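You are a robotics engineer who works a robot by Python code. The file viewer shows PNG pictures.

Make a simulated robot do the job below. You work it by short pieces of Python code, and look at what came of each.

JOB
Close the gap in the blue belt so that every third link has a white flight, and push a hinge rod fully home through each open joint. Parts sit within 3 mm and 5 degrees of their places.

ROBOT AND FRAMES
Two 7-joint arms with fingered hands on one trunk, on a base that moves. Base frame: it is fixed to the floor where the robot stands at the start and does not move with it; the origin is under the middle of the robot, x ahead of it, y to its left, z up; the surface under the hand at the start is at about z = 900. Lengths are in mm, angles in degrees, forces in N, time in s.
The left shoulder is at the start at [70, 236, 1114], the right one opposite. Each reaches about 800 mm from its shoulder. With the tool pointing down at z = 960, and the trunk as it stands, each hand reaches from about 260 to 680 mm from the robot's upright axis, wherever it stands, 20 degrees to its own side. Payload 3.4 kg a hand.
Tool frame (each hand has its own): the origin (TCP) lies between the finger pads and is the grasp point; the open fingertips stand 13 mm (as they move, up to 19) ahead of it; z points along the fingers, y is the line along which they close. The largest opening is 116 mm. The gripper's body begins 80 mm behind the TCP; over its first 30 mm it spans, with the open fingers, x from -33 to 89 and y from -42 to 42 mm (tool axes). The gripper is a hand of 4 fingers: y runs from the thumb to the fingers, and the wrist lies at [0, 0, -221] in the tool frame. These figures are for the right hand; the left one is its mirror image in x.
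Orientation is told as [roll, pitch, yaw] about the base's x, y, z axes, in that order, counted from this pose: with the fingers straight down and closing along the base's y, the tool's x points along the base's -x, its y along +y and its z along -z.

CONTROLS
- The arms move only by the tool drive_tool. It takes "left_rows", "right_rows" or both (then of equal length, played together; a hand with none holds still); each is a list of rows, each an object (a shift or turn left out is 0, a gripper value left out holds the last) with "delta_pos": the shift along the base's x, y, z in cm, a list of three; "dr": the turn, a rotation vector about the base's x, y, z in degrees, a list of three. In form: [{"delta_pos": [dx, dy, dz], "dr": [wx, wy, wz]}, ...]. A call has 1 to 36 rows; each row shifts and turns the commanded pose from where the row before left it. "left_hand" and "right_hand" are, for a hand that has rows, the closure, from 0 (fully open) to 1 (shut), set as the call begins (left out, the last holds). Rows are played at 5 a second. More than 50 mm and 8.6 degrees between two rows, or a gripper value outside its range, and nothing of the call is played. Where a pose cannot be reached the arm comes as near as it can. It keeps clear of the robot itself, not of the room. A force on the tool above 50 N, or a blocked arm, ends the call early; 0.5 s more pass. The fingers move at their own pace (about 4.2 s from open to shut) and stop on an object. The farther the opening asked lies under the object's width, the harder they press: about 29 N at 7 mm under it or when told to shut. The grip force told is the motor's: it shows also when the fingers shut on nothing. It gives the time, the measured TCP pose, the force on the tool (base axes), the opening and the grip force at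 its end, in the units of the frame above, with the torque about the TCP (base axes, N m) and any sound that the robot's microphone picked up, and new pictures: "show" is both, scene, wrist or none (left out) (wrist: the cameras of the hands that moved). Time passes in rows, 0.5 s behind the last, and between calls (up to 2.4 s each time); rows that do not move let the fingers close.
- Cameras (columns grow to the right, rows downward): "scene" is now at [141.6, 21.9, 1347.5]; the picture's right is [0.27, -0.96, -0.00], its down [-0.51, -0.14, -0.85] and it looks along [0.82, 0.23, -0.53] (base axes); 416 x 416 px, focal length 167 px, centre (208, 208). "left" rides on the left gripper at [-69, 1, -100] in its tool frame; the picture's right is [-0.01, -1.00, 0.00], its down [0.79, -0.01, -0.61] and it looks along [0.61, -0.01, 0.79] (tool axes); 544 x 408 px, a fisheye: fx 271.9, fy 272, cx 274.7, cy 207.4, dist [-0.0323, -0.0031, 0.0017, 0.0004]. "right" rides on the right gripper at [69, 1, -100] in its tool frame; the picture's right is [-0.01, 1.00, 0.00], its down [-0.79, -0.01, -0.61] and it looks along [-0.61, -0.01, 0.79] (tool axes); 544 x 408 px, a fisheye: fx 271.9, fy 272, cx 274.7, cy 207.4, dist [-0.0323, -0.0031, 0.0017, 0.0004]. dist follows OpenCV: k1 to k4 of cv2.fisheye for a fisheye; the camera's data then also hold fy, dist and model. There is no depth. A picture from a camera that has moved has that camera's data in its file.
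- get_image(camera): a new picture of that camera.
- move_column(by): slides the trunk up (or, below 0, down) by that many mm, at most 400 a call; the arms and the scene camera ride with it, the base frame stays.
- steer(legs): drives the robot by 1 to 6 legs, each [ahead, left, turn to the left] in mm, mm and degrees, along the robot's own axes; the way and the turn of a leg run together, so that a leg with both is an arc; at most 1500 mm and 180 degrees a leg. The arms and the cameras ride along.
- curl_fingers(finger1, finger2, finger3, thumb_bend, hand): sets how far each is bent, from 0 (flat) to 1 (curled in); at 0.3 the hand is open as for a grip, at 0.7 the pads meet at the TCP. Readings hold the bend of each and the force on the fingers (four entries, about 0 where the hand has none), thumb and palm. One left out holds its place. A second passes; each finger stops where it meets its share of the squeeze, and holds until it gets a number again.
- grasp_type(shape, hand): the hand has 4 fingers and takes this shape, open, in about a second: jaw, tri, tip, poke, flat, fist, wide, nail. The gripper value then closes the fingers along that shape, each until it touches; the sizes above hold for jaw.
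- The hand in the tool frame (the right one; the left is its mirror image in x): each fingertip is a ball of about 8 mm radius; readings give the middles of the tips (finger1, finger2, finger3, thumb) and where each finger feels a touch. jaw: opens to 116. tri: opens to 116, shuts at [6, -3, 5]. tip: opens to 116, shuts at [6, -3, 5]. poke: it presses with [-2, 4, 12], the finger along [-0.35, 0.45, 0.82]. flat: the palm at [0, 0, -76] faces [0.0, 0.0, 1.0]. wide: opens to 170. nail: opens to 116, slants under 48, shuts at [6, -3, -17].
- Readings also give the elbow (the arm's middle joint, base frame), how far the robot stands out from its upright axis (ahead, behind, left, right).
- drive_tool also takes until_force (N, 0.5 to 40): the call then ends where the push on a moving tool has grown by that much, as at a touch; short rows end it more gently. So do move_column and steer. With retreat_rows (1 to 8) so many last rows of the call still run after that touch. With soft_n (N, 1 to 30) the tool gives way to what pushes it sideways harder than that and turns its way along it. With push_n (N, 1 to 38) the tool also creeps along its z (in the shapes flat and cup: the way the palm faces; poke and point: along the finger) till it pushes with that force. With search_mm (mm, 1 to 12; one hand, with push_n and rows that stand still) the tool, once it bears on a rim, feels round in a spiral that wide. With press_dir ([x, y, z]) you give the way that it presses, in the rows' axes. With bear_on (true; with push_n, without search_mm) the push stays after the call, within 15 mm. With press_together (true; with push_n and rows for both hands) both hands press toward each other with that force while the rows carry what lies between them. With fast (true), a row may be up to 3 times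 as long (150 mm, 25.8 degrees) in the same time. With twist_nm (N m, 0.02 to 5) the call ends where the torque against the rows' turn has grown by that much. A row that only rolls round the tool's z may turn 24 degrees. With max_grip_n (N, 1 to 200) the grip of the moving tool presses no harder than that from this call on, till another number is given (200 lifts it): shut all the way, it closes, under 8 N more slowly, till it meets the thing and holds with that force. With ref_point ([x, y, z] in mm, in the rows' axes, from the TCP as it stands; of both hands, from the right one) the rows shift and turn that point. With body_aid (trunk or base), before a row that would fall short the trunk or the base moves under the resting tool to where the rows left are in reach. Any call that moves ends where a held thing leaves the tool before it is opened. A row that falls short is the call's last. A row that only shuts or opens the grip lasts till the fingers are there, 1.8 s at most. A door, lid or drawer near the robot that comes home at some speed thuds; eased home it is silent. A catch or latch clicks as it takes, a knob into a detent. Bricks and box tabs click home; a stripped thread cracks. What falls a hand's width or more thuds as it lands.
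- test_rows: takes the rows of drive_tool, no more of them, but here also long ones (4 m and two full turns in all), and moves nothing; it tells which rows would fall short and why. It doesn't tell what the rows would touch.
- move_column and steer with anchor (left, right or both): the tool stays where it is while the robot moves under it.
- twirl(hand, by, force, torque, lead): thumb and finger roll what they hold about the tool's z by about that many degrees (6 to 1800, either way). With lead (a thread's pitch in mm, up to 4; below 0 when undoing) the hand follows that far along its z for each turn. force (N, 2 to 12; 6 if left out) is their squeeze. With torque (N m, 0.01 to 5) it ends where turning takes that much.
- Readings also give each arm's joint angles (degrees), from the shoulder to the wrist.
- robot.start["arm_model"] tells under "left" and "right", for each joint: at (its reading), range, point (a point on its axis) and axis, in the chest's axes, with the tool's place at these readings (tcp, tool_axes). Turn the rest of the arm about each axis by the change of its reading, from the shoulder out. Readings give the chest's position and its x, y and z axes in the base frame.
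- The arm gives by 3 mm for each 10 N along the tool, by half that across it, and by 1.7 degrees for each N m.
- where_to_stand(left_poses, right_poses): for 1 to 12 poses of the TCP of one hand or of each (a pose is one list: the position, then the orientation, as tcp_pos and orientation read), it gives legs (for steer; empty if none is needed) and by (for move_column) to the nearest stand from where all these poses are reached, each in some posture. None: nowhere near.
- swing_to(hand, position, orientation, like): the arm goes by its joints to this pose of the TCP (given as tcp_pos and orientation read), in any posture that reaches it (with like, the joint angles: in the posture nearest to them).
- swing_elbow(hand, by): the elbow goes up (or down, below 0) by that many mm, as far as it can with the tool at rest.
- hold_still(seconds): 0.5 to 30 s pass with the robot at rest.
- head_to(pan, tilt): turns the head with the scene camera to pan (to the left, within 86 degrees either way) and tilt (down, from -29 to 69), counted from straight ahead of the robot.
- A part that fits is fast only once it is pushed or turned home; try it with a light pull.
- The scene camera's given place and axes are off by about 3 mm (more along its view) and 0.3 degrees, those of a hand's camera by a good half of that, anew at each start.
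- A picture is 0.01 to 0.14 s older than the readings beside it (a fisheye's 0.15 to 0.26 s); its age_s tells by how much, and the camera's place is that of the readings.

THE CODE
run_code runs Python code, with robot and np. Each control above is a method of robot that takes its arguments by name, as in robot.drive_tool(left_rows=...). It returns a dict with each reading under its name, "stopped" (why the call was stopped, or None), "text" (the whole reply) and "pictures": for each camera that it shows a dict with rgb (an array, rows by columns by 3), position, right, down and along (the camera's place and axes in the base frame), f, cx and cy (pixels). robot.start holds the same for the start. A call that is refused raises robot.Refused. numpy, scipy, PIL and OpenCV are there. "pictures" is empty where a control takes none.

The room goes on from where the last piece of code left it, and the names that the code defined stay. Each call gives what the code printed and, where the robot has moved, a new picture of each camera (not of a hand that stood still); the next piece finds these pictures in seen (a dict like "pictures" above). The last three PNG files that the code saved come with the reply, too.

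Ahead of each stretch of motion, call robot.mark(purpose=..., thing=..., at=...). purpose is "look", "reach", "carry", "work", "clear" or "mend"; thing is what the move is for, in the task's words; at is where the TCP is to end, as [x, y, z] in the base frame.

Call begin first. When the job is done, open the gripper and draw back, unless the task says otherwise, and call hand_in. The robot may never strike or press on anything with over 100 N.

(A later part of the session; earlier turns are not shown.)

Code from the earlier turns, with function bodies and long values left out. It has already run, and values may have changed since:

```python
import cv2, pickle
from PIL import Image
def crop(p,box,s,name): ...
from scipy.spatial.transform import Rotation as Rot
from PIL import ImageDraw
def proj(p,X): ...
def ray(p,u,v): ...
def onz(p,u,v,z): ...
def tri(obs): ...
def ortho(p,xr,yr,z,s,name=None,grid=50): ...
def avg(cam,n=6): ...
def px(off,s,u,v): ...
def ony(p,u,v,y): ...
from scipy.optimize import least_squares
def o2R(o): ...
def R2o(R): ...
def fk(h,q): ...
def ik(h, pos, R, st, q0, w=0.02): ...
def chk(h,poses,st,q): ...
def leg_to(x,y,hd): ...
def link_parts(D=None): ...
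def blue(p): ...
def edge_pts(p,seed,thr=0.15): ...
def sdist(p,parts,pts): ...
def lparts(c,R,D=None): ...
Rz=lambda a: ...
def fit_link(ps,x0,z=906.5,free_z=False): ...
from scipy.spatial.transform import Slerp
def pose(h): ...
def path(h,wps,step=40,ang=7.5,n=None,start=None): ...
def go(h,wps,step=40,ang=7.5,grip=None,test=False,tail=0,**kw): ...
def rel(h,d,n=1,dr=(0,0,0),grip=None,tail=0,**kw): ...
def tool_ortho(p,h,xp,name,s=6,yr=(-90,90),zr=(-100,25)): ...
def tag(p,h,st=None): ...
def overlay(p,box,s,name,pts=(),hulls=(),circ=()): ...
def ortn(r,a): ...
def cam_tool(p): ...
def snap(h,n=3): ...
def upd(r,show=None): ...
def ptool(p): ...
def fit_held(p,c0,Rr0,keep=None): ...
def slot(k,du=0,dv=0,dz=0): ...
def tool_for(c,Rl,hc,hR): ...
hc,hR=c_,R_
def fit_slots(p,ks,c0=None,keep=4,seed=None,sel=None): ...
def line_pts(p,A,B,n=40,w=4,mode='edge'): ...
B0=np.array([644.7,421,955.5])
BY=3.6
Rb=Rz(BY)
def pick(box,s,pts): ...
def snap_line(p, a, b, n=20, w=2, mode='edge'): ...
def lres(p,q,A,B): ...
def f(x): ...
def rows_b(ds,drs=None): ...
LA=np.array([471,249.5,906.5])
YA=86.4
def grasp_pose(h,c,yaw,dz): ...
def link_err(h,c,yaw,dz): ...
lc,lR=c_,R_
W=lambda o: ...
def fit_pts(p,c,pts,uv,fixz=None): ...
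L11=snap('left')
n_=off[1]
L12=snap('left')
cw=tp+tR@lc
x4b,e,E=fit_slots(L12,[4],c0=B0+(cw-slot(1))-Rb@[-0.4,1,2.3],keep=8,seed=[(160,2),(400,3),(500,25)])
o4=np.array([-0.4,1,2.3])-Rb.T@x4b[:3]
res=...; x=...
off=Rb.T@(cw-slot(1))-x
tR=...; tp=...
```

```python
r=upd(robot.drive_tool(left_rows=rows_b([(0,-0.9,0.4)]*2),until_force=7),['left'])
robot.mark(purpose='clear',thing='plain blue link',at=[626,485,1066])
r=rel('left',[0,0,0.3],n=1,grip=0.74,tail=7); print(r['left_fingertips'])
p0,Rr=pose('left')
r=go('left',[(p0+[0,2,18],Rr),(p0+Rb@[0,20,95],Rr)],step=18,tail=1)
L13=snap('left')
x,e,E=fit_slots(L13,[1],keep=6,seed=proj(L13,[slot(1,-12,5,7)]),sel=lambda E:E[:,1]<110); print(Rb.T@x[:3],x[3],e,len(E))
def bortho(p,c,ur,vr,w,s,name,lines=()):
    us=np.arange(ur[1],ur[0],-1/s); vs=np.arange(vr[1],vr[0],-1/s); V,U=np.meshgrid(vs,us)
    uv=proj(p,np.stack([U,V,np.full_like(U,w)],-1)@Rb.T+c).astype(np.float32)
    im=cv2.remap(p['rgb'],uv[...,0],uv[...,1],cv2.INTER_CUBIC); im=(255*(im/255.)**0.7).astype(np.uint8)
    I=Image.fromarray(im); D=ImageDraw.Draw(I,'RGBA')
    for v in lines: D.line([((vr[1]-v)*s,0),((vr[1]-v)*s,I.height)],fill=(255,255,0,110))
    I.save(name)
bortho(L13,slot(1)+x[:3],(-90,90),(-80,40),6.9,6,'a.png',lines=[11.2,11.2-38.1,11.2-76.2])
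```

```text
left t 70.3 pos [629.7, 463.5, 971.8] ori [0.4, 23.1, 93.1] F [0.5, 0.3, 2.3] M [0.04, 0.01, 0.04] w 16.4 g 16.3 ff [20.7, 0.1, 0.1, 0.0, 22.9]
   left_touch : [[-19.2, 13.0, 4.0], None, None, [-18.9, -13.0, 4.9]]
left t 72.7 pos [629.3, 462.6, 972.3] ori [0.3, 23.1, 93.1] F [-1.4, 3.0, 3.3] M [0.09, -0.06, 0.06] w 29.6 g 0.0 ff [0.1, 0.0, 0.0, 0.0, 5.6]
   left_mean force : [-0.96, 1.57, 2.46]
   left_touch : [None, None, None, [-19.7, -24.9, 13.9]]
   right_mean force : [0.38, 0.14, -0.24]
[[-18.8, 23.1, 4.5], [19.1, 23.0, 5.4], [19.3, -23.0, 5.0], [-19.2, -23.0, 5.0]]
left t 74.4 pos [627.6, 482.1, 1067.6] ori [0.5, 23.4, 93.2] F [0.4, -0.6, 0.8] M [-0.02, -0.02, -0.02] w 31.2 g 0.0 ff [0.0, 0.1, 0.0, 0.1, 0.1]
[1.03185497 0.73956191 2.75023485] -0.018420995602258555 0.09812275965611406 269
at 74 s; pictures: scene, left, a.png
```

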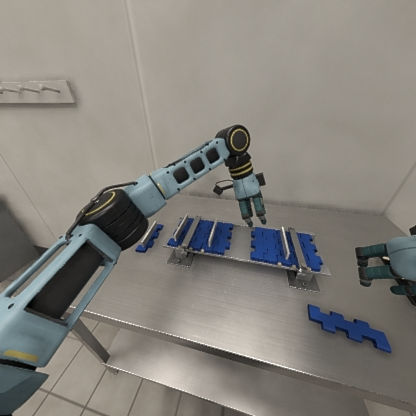

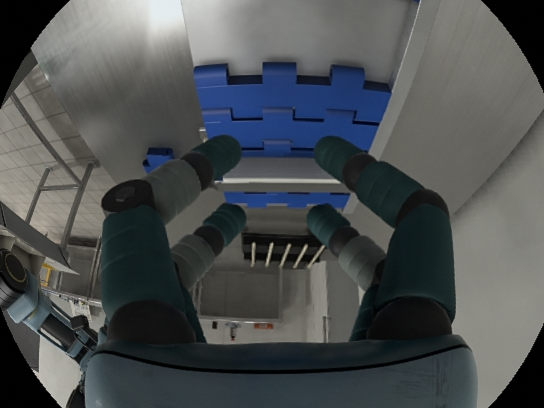

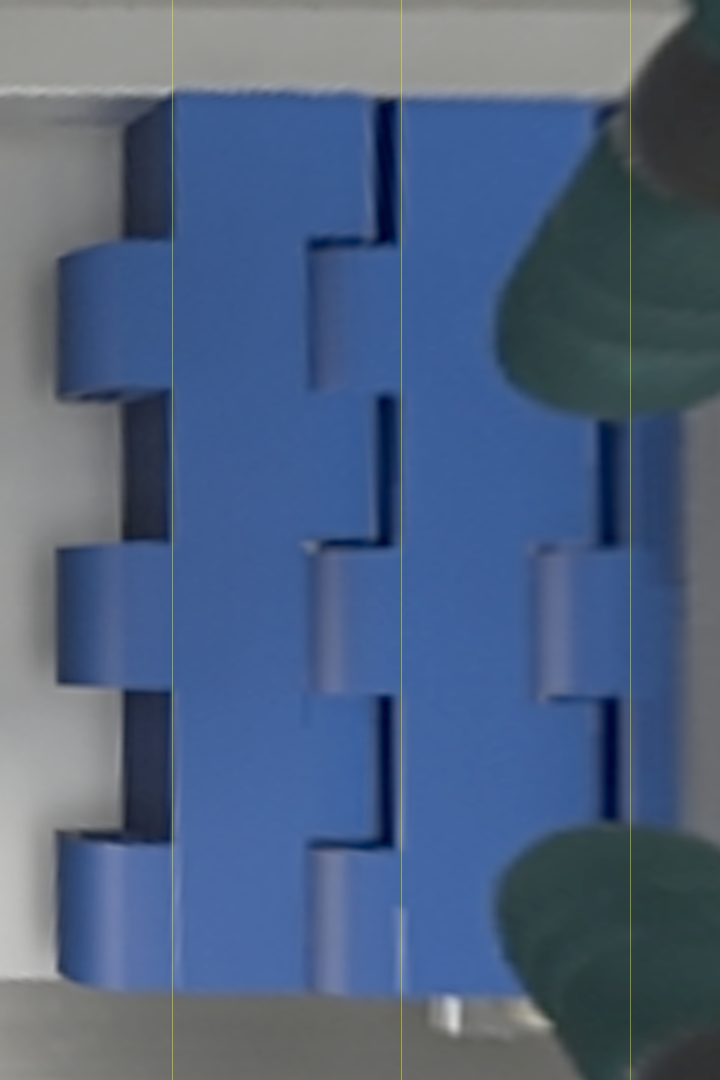

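```python
RF=o2R([0,0,189]); pF=np.array([600,857,1030.])
d,dr,R11=link_err('right',LA,YA,19)
lr=path('left',[([618,640,1085],o2R([0,12,133])),(pF,RF)])
p0,Rr=pose('right'); rr=path('right',[(p0+d,Rot.from_rotvec(dr,degrees=True).as_matrix()@Rr)],n=len(lr))
print(robot.test_rows(left_rows=lr,right_rows=rr)['text'])
robot.mark(purpose='reach',thing='near plain blue link and link with the white flight',at=[466,238,921])
r=upd(robot.drive_tool(left_rows=lr+[{}],right_rows=rr+[{}]),['left','right'])
d,dr,R12=link_err('right',LA,YA,0)
L14=snap('left'); overlay(L14,(170,0,380,260),4,'a.png')
```

```text
link [470.26 247.38  86.33 905.61] 0.14 move [ -24.02   -8.96 -130.71] [-0.18  0.12 -0.54]
every row is in reach
left fingertips at the last pose, as now bent (base frame): [[585.0, 831.0, 1025.0], [623.0, 837.0, 1023.0], [615.0, 882.0, 1023.0], [578.0, 876.0, 1024.0]]
right fingertips at the last pose, as now bent (base frame): [[450.0, 264.0, 928.0], [483.0, 262.0, 945.0], [481.0, 216.0, 944.0], [448.0, 218.0, 928.0]]
left t 79.0 pos [602.8, 858.2, 1029.9] ori [0.0, -0.1, -171.1] F [-0.9, 0.6, -0.9] M [-0.01, -0.03, 0.02] w 31.2 g 0.0 ff [0.0, 0.0, 0.0, 0.0, 0.0]
right t 79.0 pos [463.4, 239.6, 938.4] ori [0.2, -25.0, -3.5] F [-0.4, -0.5, -0.3] M [0.01, 0.02, 0.0] w 30.7 g 0.1 ff [0.1, 0.0, 0.1, 0.0, 0.0]
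link [470.98 247.05  86.5  906.3 ] 0.14 move [  0.76  -2.19 -16.79] [-0.12  0.15  0.04]
at 79 s; pictures: scene, right, left, a.png
```

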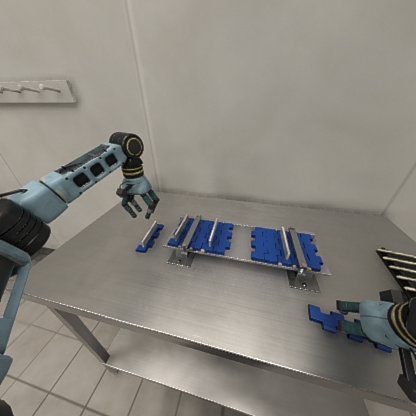

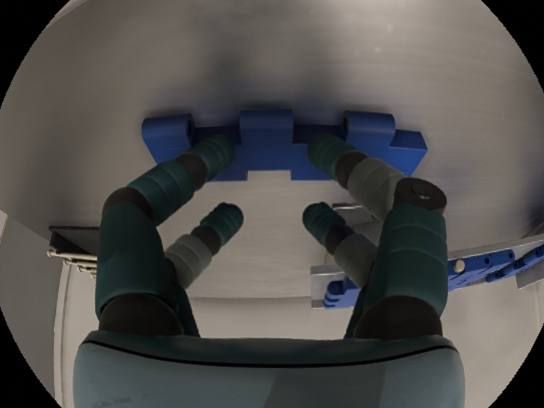

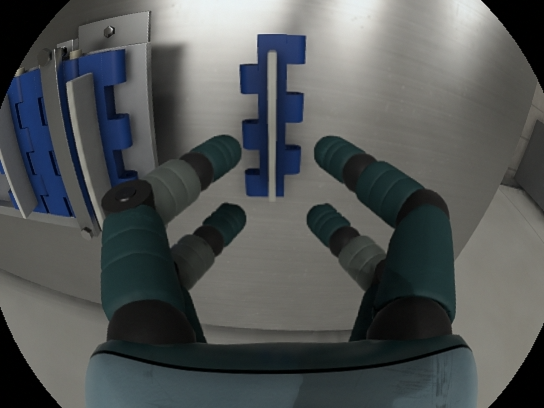

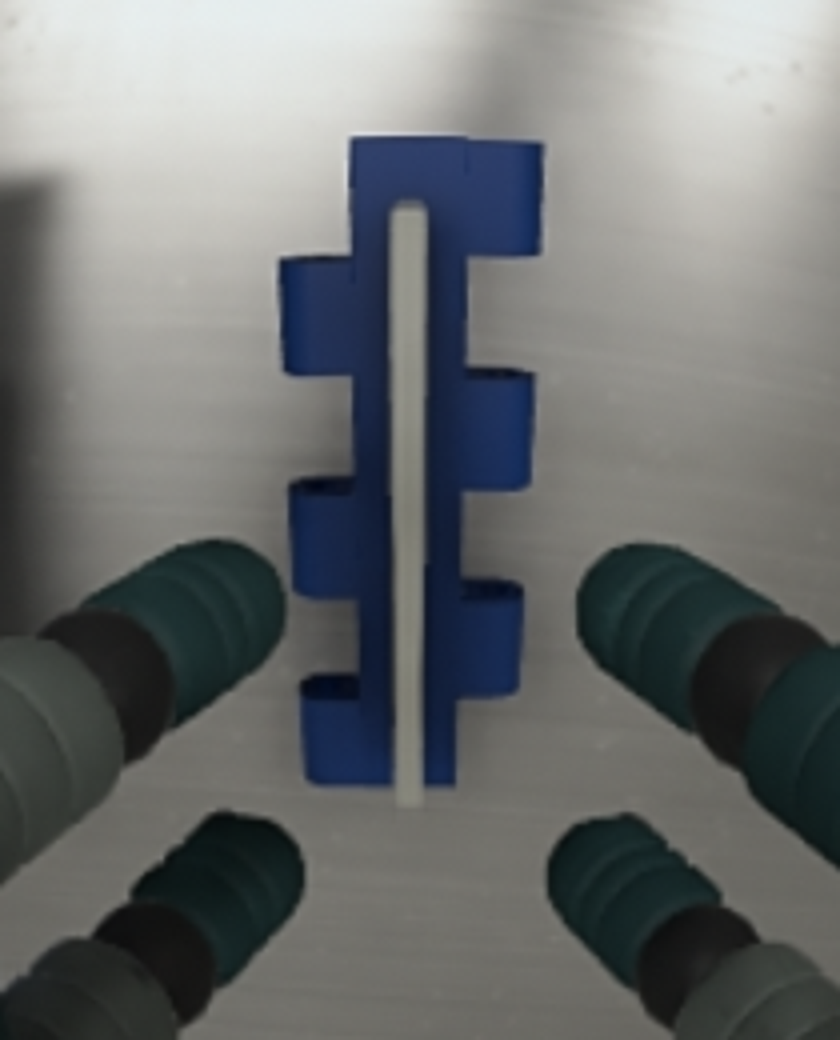

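```python
robot.mark(purpose='reach',thing='near plain blue link',at=[465,237,921])
z=d[2]-0.4
rows=[dict(delta_pos=[d[0]/20,d[1]/20,-0.2])]*2+[dict(delta_pos=[0,0,(z+7)/30])]*3+[dict(delta_pos=[0,0,-0.1])]*3+[{}]
r=upd(robot.drive_tool(right_rows=rows,until_force=8),['right'])
d,dr,R13=link_err('right',LA,YA,0)
if r['right_force'][2]>1 and np.hypot(*d[:2])<2.5 and abs(d[2])<2.5:
    r=rel('right',[0,d[1],0],n=1,grip=0.89,tail=5,max_grip_n=27)
    robot.mark(purpose='carry',thing='near plain blue link',at=[650,534,972])
    r=rel('right',[0,0,30],n=3,tail=1)
    R14=snap('right'); tp,tR=cam_tool(R14)
    hc,hR,e,E=fit_held(R14,hc,hR,keep=14)
    print(hc,e,Rot.from_matrix(tR@hR).as_euler('xyz',degrees=True),hR.T@([19,0,3.6]-hc))
    overlay(ptool(R14),(110,90,450,250),4.4,'a.png',pts=E,hulls=lparts(hc,hR)[6:])
```

```text
right t 80.9 pos [463.7, 236.6, 922.7] ori [0.2, -25.1, -3.5] F [-0.6, 0.2, 0.0] M [0.01, 0.0, 0.03] w 30.7 g 0.0 ff [0.0, 0.0, 0.0, 0.0, 0.1]
link [471.1  248.66  86.59 904.96] 0.47 move [ 1.38  0.26 -2.18] [-0.19  0.07  0.15]
at 81 s; pictures: scene, right
```

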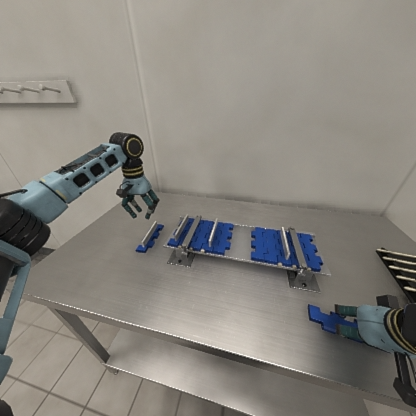

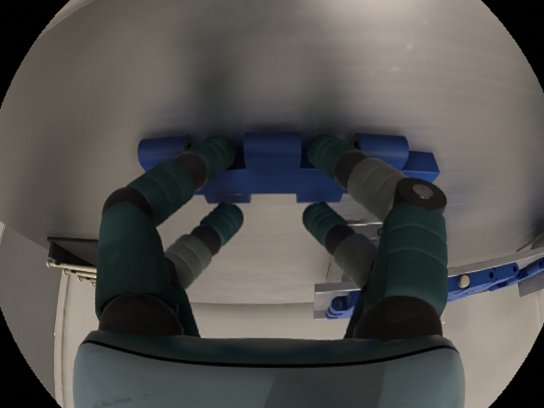

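```python
r=rel('right',[0.8,0,-0.8],n=1,tail=2,push_n=3.5,press_dir=[0,0,-1])
r=rel('right',[0,0,0],n=6,grip=0.89,max_grip_n=27)
robot.mark(purpose='carry',thing='near plain blue link',at=[650,534,972])
r=rel('right',[0,0,30],n=3,tail=1)
R14=snap('right'); tp,tR=cam_tool(R14)
hc,hR,e,E=fit_held(R14,hc,hR,keep=14)
print(hc,e,Rot.from_matrix(tR@hR).as_euler('xyz',degrees=True),hR.T@([19,0,3.6]-hc))
overlay(ptool(R14),(110,90,450,250),4.4,'a.png',pts=E,hulls=lparts(hc,hR)[6:])
Rl=Rz(BY+180); w1=tool_for(slot(3,0,-5,100),Rl,hc,hR); p0,Rr=pose('right')
wps=[(p0+[25,35,90],Slerp([0,1],Rot.from_matrix([Rr,w1[1]]))(0.17).as_matrix()),w1]
go('right',wps+[tool_for(slot(3,-3,-18,15),Rl,hc,hR),tool_for(slot(3,0,3,0),Rl,hc,hR)],test=True)
```

```text
right t 81.9 pos [464.2, 237.5, 922.0] ori [-0.1, -25.0, -3.7] F [-0.8, -0.6, 3.2] M [-0.04, 0.13, 0.0] w 30.6 g 0.1 ff [1.4, 0.1, 0.0, 0.0, 2.7]
   left_mean force : [0.05, -0.13, -0.3]
   right_mean force : [-0.74, -0.78, 4.64]
   right_touch : [[22.8, 24.5, 13.9], None, None, [23.2, -24.8, 13.3]]
right t 83.8 pos [465.3, 238.5, 921.5] ori [0.2, -25.0, -3.6] F [0.3, 1.0, 2.7] M [0.1, 0.02, -0.02] w 18.3 g 23.8 ff [32.0, 0.0, 0.1, 0.0, 29.8]
   left_mean force : [0.1, 0.13, 0.13]
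   right_mean force : [-0.06, 0.19, 3.45]
   right_touch : [[18.5, 13.7, 3.4], None, None, [18.1, -10.2, 3.1]]
right t 85.2 pos [463.9, 237.0, 951.9] ori [0.0, -24.9, -3.5] F [0.5, -0.5, -0.7] M [0.0, -0.03, 0.01] w 17.0 g 19.0 ff [22.7, 0.0, 0.0, 0.0, 23.3]
   right_touch : [[18.8, 12.9, 3.9], None, None, [17.7, -12.4, 4.4]]
[ 0.63660644 13.11989493 13.84667599] 0.17061284771227747 [-2.36868281  0.56032848 86.81580317] [-12.95369403  21.00868985   2.27530142]
18 every row is in reach
right fingertips at the last pose, as now bent (base frame): [[636.0, 517.0, 956.0], [645.0, 552.0, 974.0], [655.0, 552.0, 973.0], [668.0, 520.0, 956.0]]
at 85 s; pictures: scene, right, a.png
```

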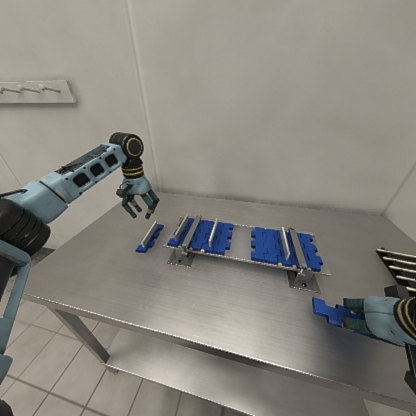

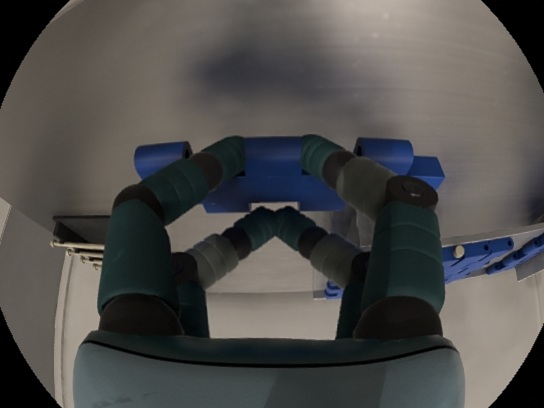

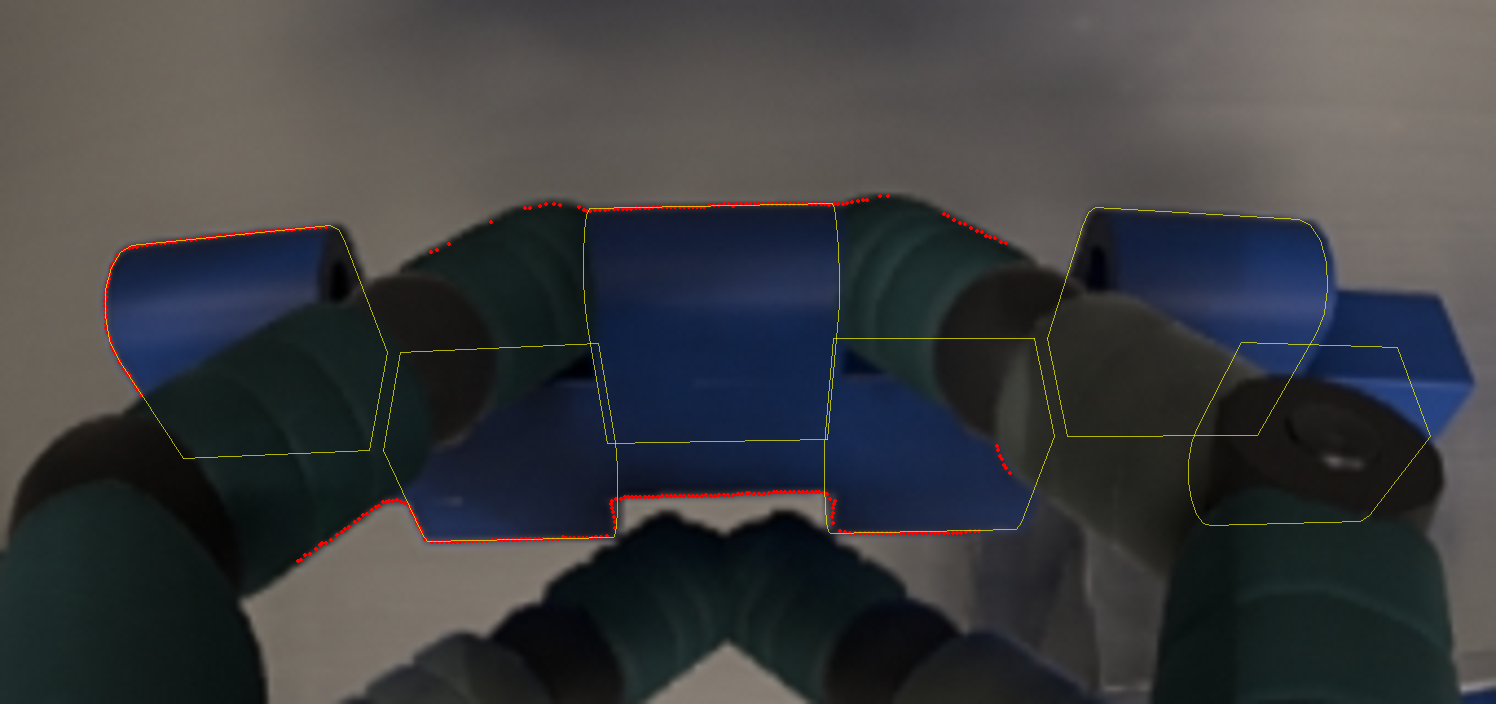

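```python
def fit_held(p,c0,Rr0,keep=None):
    q=ptool(p); E=edge_pts(q,proj(q,c0+np.array([[-66,22,4],[-12,20,7],[12,-15,7],[42,22,5],[66,10,7]])@Rr0.T))
    if keep is not None: E=E[abs(sdist(q,lparts(c0,Rr0),E))<keep]
    mk=lambda x:(c0+x[:3],Rot.from_rotvec(x[3:]/50).as_matrix()@Rr0)
    f=lambda x:sdist(q,lparts(*mk(x)),E)
    s=least_squares(f,np.zeros(6),loss='soft_l1',f_scale=0.5); s=least_squares(f,s.x,loss='cauchy',f_scale=0.4)
    return (*mk(s.x),float(np.median(abs(s.fun))),E)
hc,hR,e,E=fit_held(R14,hc,hR,keep=4); print(hc,e,Rot.from_matrix(tR@hR).as_euler('xyz',degrees=True),hR.T@([19,0,3.6]-hc))
w1=tool_for(slot(3,0,-5,100),Rl,hc,hR)
r=go('right',[wps[0],w1],step=35,ang=7,tail=1)
R15=snap('right'); tp,tR=cam_tool(R15)
c_,R_,e,E=fit_held(R15,hc,hR,keep=3); print(c_-hc,e,np.degrees(Rot.from_matrix(R_@hR.T).as_rotvec()),len(E))
x,e,E=fit_slots(R15,[4],keep=8,seed=proj(R15,[slot(4,12,-15,7)]),sel=lambda E:E[:,1]<130); print(Rb.T@x[:3],x[3],e,len(E))
off=Rb.T@(tp+tR@hc-slot(3)-x[:3]); print(off,Rot.from_matrix(tR@hR).as_euler('xyz',degrees=True))
overlay(R15,(120,0,440,230),4.6,'a.png',pts=E)
```

```text
[ 0.99325551 13.57456489 13.16320438] 0.147553689301418 [-1.94168368  0.4788237  86.80879545] [-13.41029094  20.43103418   1.64422514]
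right t 89.2 pos [653.6, 527.5, 1069.3] ori [0.5, -23.2, 92.4] F [-1.0, -0.5, -0.4] M [0.01, 0.0, 0.0] w 16.8 g 17.6 ff [21.6, 0.1, 0.0, 0.0, 22.2]
   right_touch : [[17.8, 13.9, 4.7], None, None, [17.4, -12.2, 4.4]]
[-0.04606235  0.07467283 -0.06481112] 0.15543817027918294 [ 0.07539335 -0.37480532  0.00219339] 280
[ 1.65239891  2.4219993  -0.83301399] -0.05976380210465778 0.16091328144877792 274
[  1.39704493  -7.11835214 101.92772178] [-1.31494907e-01  4.16772431e-02 -1.77017986e+02]
at 89 s; pictures: scene, right, a.png
```

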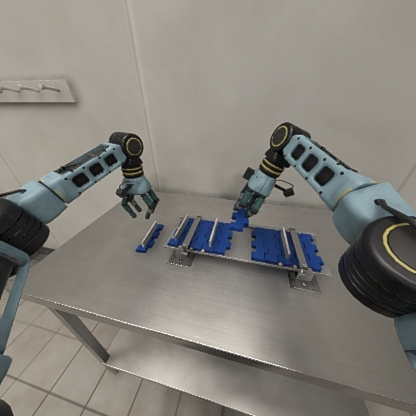

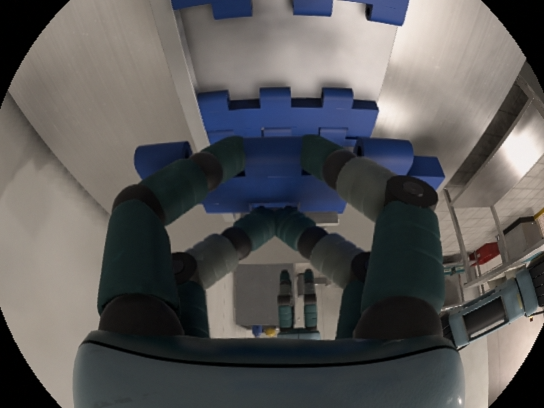

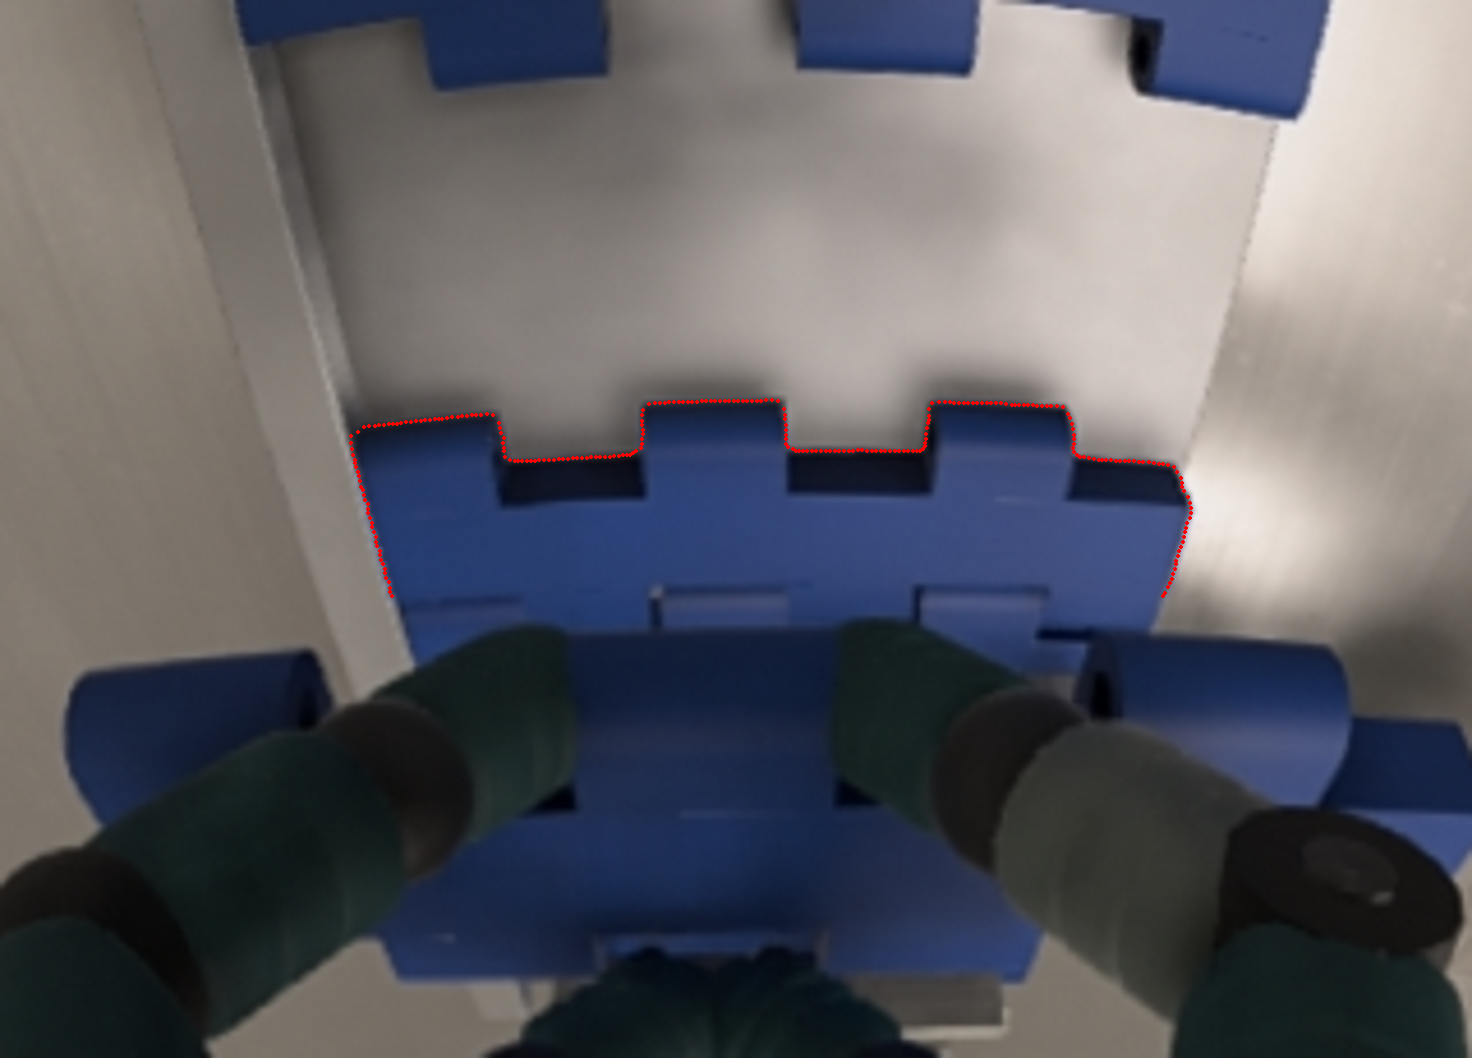

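```python
x1,e,E=fit_slots(R15,[1],c0=B0+x[:3],keep=8,seed=[(230,5),(310,5),(390,5)]); print('slot1 vs slot4',Rb.T@x1[:3],x1[3],e)
p0,Rr=pose('right'); Rn=Rz(0.55)@Rr; W=lambda o:(p0+Rr@hc+Rb@(np.array(o)-off)-Rn@hc,Rn)
r=go('right',[W((-2.5,-15,20))],step=22)
r=upd(robot.drive_tool(right_rows=rows_b([(0,0,-5),(0,0,-5),(0,0,-3.5),(0,0,-2.5),(0,0,0)]),until_force=5),['right'])
R16=snap('right'); tp,tR=cam_tool(R16); cw=tp+tR@hc
g=np.array([-2.5,-15,4]); xb,e,E=fit_slots(R16,[1],c0=B0+(cw-slot(3))-Rb@g,keep=14,seed=[(270,15)],sel=lambda E:E[:,1]<128); print(g-Rb.T@xb[:3],xb[3],e,Rot.from_matrix(tR@hR).as_euler('xyz',degrees=True))
overlay(R16,(170,170,390,270),7,'a.png'); overlay(R16,(30,0,520,260),3,'b.png',pts=E)
```

```text
slot1 vs slot4 [-0.09907412 -2.32435853  0.57634703] -0.09184104503117152 0.13706592253112504
right t 91.1 pos [645.3, 518.4, 986.2] ori [0.7, -23.0, 92.7] F [-0.2, -0.3, -1.1] M [-0.02, -0.04, 0.03] w 16.4 g 15.3 ff [19.4, 0.1, 0.0, 0.0, 19.9]
   right_touch : [[18.2, 13.2, 3.9], None, None, [18.6, -11.9, 3.7]]
right t 92.4 pos [648.2, 517.3, 969.9] ori [0.3, -22.8, 93.0] F [-0.5, 0.7, 4.1] M [-0.1, -0.07, 0.01] w 16.4 g 15.5 ff [20.0, 0.0, 0.0, 0.0, 23.9]
   right_touch : [[19.2, 13.0, 4.1], None, None, [19.1, -13.0, 4.8]]
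[ -5.19985964 -14.91164251   3.10031004] 0.12248627408976734 0.21416354290717265 [ 1.65803705e-01  1.61857061e-01 -1.76444612e+02]
at 92 s; pictures: scene, right, a.png, b.png
```

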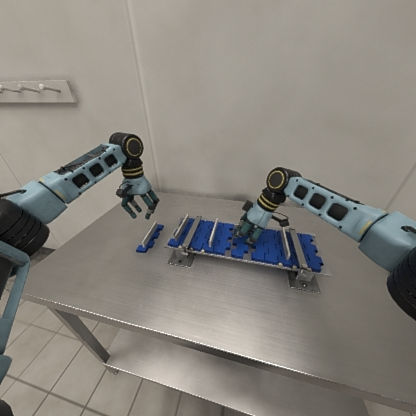

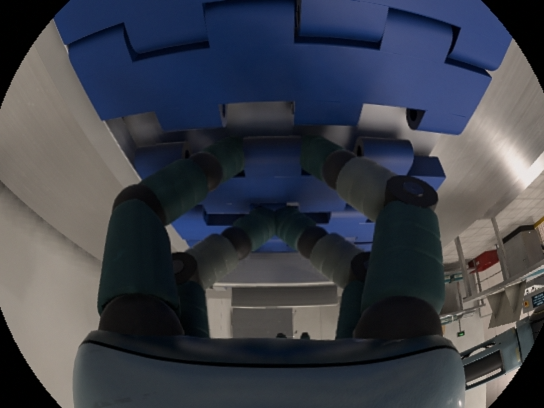

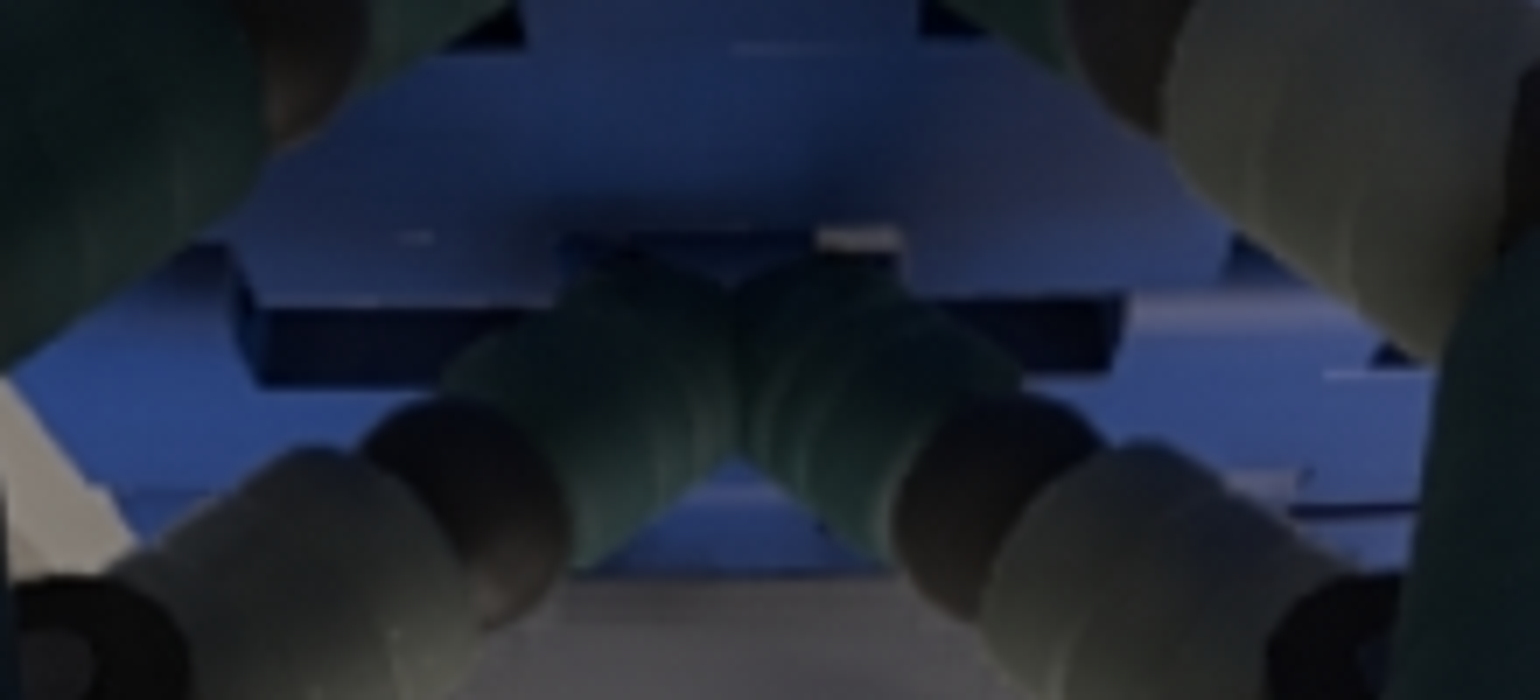

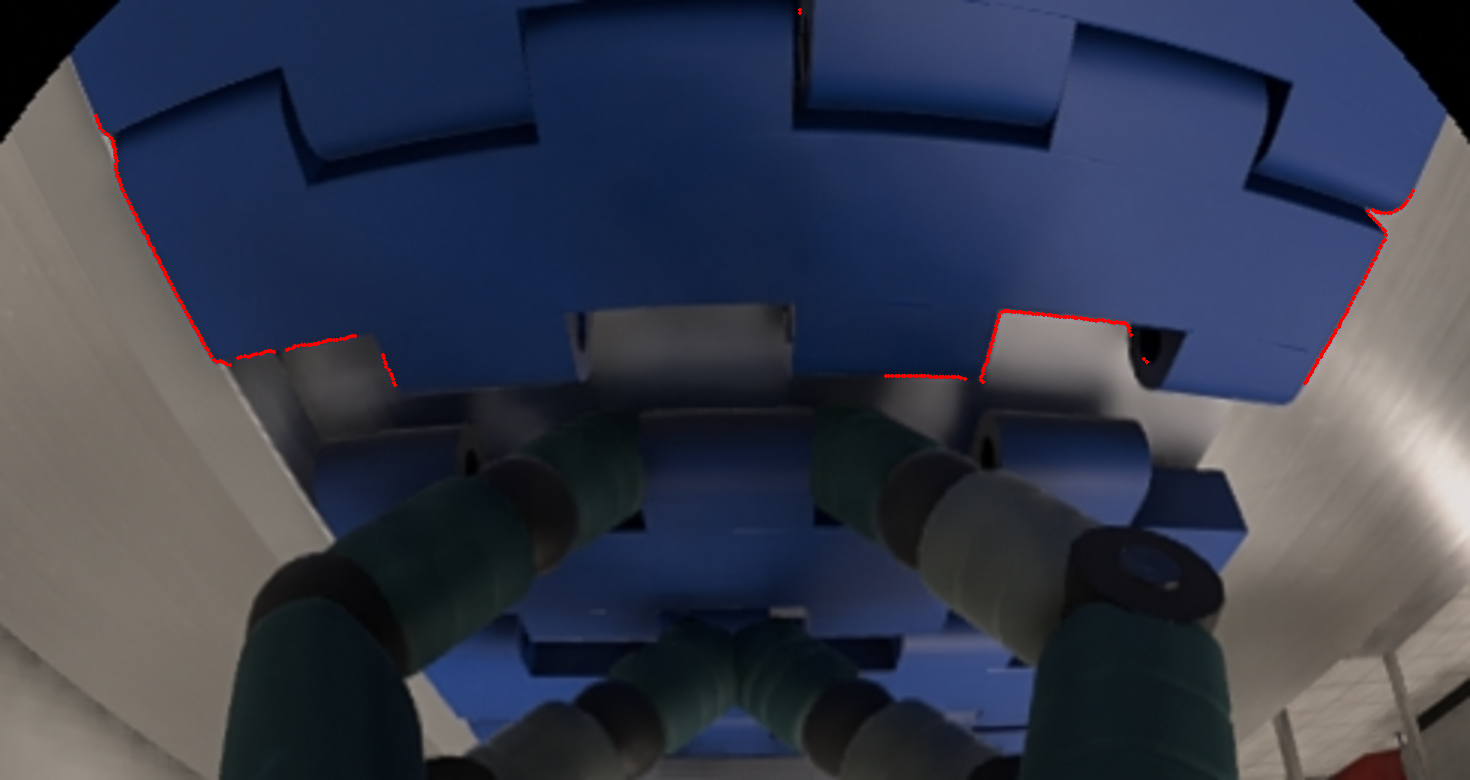

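```python
x,res=fit_pts(R16,slot(4),[(51.35,-11.2,6.9),(-26.1,-11.2,6.9)],pick((170,170),7,[(258,386),(1108,371)]),fixz=(cw-slot(3))[2]-2.5); off=Rb.T@(cw-slot(3))-x; print(off,res)
du=-0.7-0.5*(off[0]-5.2); print(du)
r=upd(robot.drive_tool(right_rows=rows_b([(du/2,0,1.0),(du/2,0.5,0.3),(0,1,0)]+[(0,3,0)]*4+[(0,1,0)]*2+[(0,0,0)]*2),until_force=7),['right'])
R17=snap('right'); tp,tR=cam_tool(R17); cw=tp+tR@hc
g=np.array([-0.7,0.5,3.5]); xb,e,E=fit_slots(R17,[1],c0=B0+(cw-slot(3))-Rb@g,keep=14,seed=[(270,15)],sel=lambda E:E[:,1]<128); print(g-Rb.T@xb[:3],xb[3],e,Rot.from_matrix(tR@hR).as_euler('xyz',degrees=True))
overlay(R17,(170,170,390,270),7,'a.png'); overlay(R17,(30,0,520,260),3,'b.png',pts=E)
```

```text
[ -5.11893316 -14.97827207   2.50026397] [-1.64  0.56  1.6   0.89 -0.03]
4.459466581610889
right t 94.8 pos [651.6, 531.6, 970.2] ori [0.4, -22.8, 93.0] F [-0.5, -0.7, 1.5] M [-0.05, -0.03, 0.0] w 16.6 g 16.2 ff [20.1, 0.0, 0.0, 0.1, 22.4]
   left_mean force : [-0.1, -0.19, -0.34]
   right_mean force : [-0.12, -0.63, 2.14]
   right_touch : [[18.6, 12.8, 3.8], None, None, [18.7, -12.0, 4.7]]
[ 0.12680455 -0.24289596  3.07259864] -0.1858367115452733 0.21783910822036034 [ 2.35952610e-01  8.86790469e-03 -1.76523132e+02]
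at 95 s; pictures: scene, right, a.png, b.png
```

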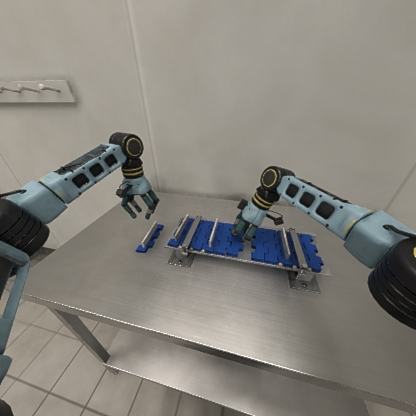

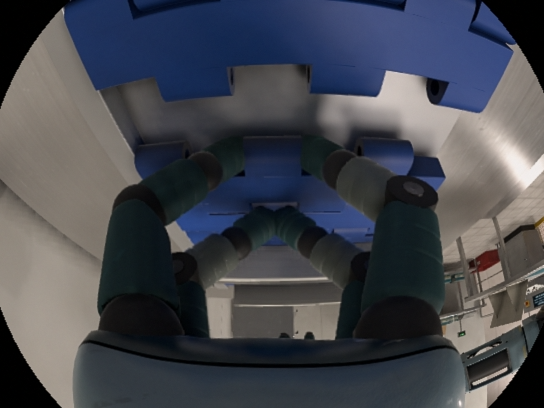

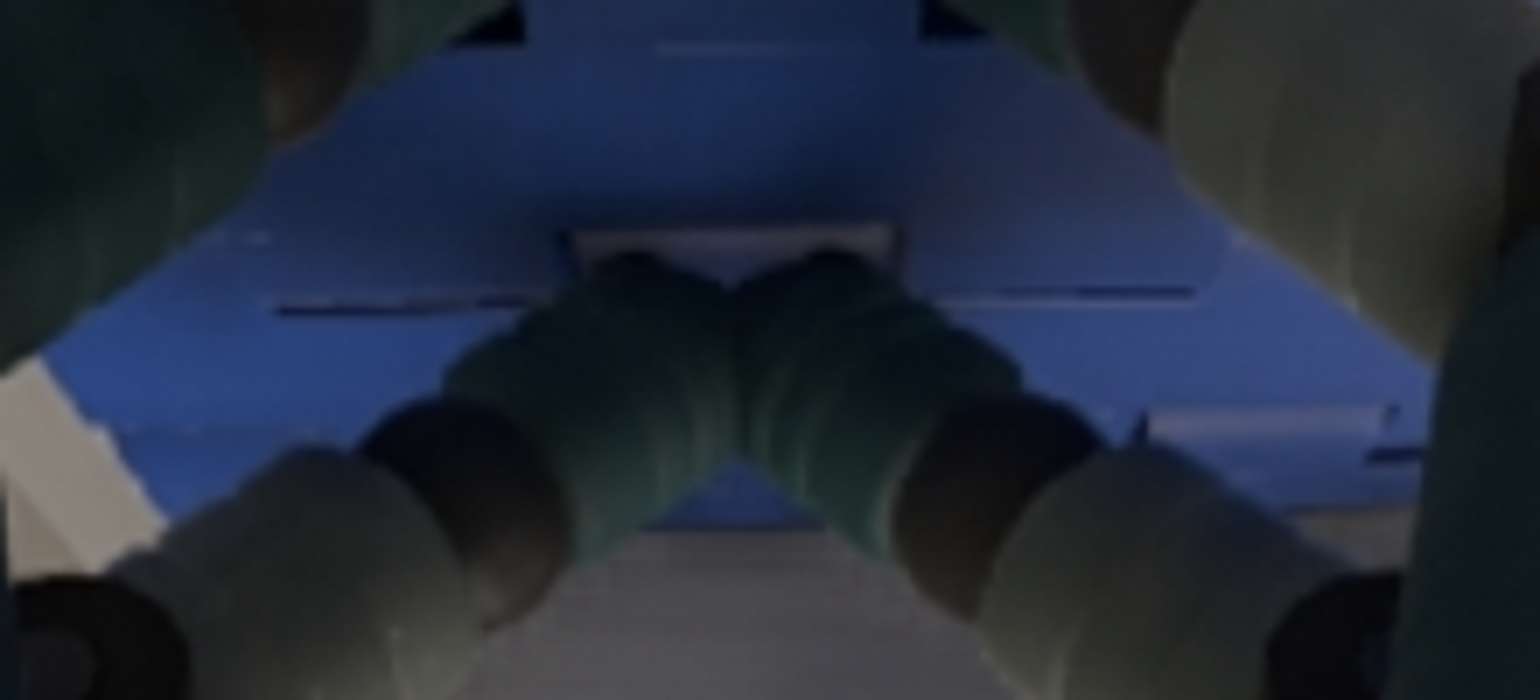

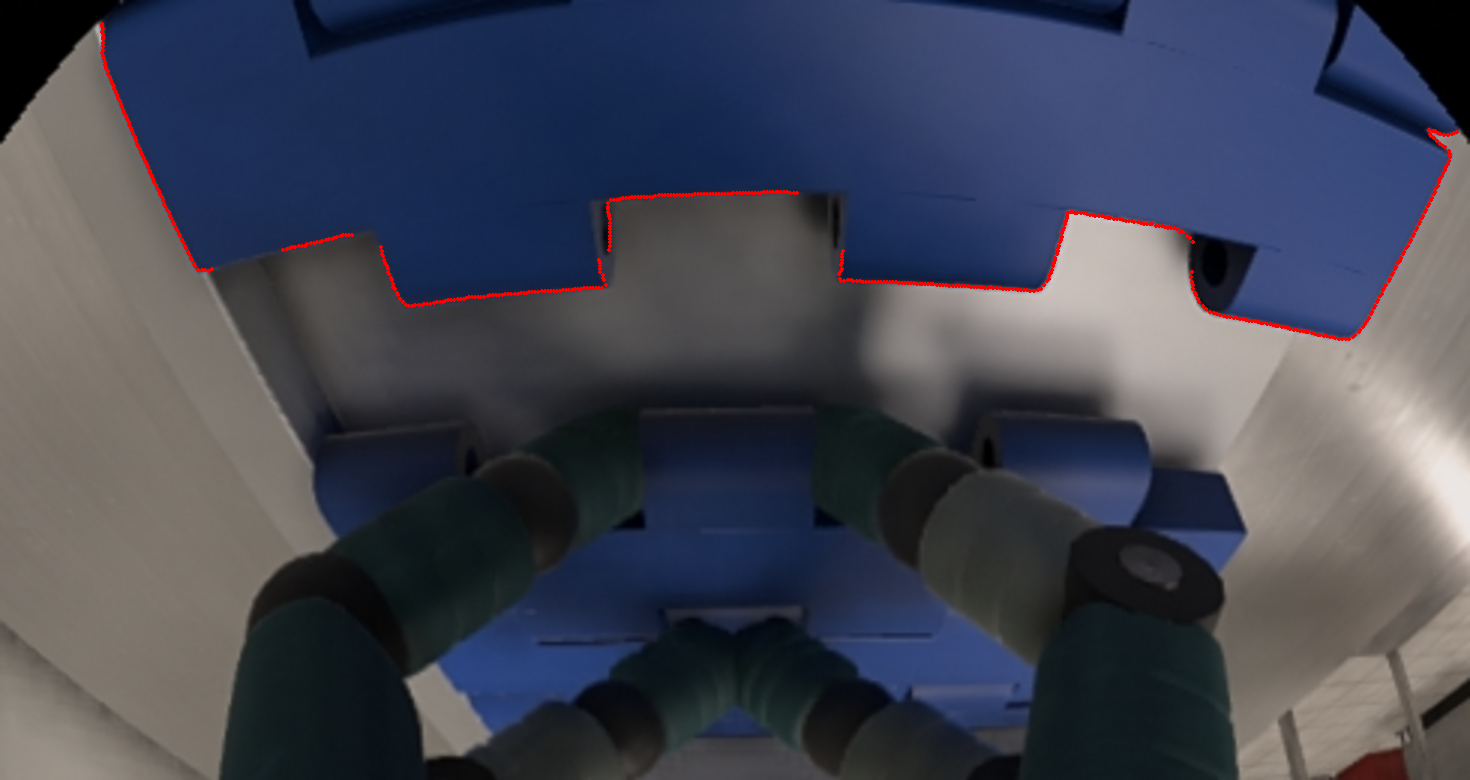

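```python
r=upd(robot.drive_tool(right_rows=rows_b([(-0.15,0.85,0.4)]*2),until_force=7),['right'])
robot.mark(purpose='clear',thing='plain blue link',at=[652,513,1066])
r=rel('right',[0,0,0.3],n=1,grip=0.74,tail=7)
p0,Rr=pose('right')
r=go('right',[(p0+[0,-1,18],Rr),(p0+Rb@[0,-20,95],Rr)],step=18,tail=1)
R18=snap('right')
x3,e,E=fit_slots(R18,[3],keep=7,seed=proj(R18,[slot(3,12,-5,7)]),sel=lambda E:E[:,1]<112); print(Rb.T@x3[:3],x3[3],e,len(E))
x1,e,E=fit_slots(R18,[1],c0=B0+x3[:3],keep=7,seed=proj(R18,[slot(1,u,20,7)+x3[:3] for u in(-63,-12,38)])); print(Rb.T@x1[:3],x1[3],e,len(E))
bortho(R18,slot(3)+x3[:3],(-90,90),(-90,90),6.9,6,'a.png',lines=[-11.2,-11.2+38.1,-11.2+76.2,11.2-76.2])
```

```text
right t 95.6 pos [650.4, 534.8, 970.6] ori [0.6, -22.7, 92.9] F [-0.3, 0.1, 0.4] M [-0.07, 0.0, -0.04] w 16.4 g 15.5 ff [19.9, 0.0, 0.1, 0.1, 20.8]
   right_touch : [[19.5, 12.7, 3.8], None, None, [18.3, -11.8, 4.1]]
right t 98.2 pos [650.7, 533.2, 972.1] ori [0.5, -22.7, 92.9] F [0.2, -1.4, 1.1] M [-0.04, -0.06, 0.02] w 29.8 g 0.1 ff [1.3, 0.0, 0.0, 0.1, 1.7]
   left_mean force : [-0.08, 0.04, -0.13]
   right_mean force : [-0.07, -0.92, 0.78]
   right_touch : [[13.5, 26.2, 13.6], None, None, [23.3, -24.7, 14.3]]
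right t 100.8 pos [651.4, 513.5, 1064.0] ori [0.6, -22.8, 92.8] F [0.0, 0.2, -0.4] M [0.0, 0.01, -0.01] w 29.7 g 0.0 ff [0.1, 0.1, 0.0, 0.1, 0.2]
[ 1.28799984  2.96286144 -0.63006247] -0.004069655598015359 0.10724442321263083 300
[ 0.13555109 -2.84921612  0.3554107 ] -0.017785358388560837 0.13255770015071633 348
at 101 s; pictures: scene, right, a.png
```

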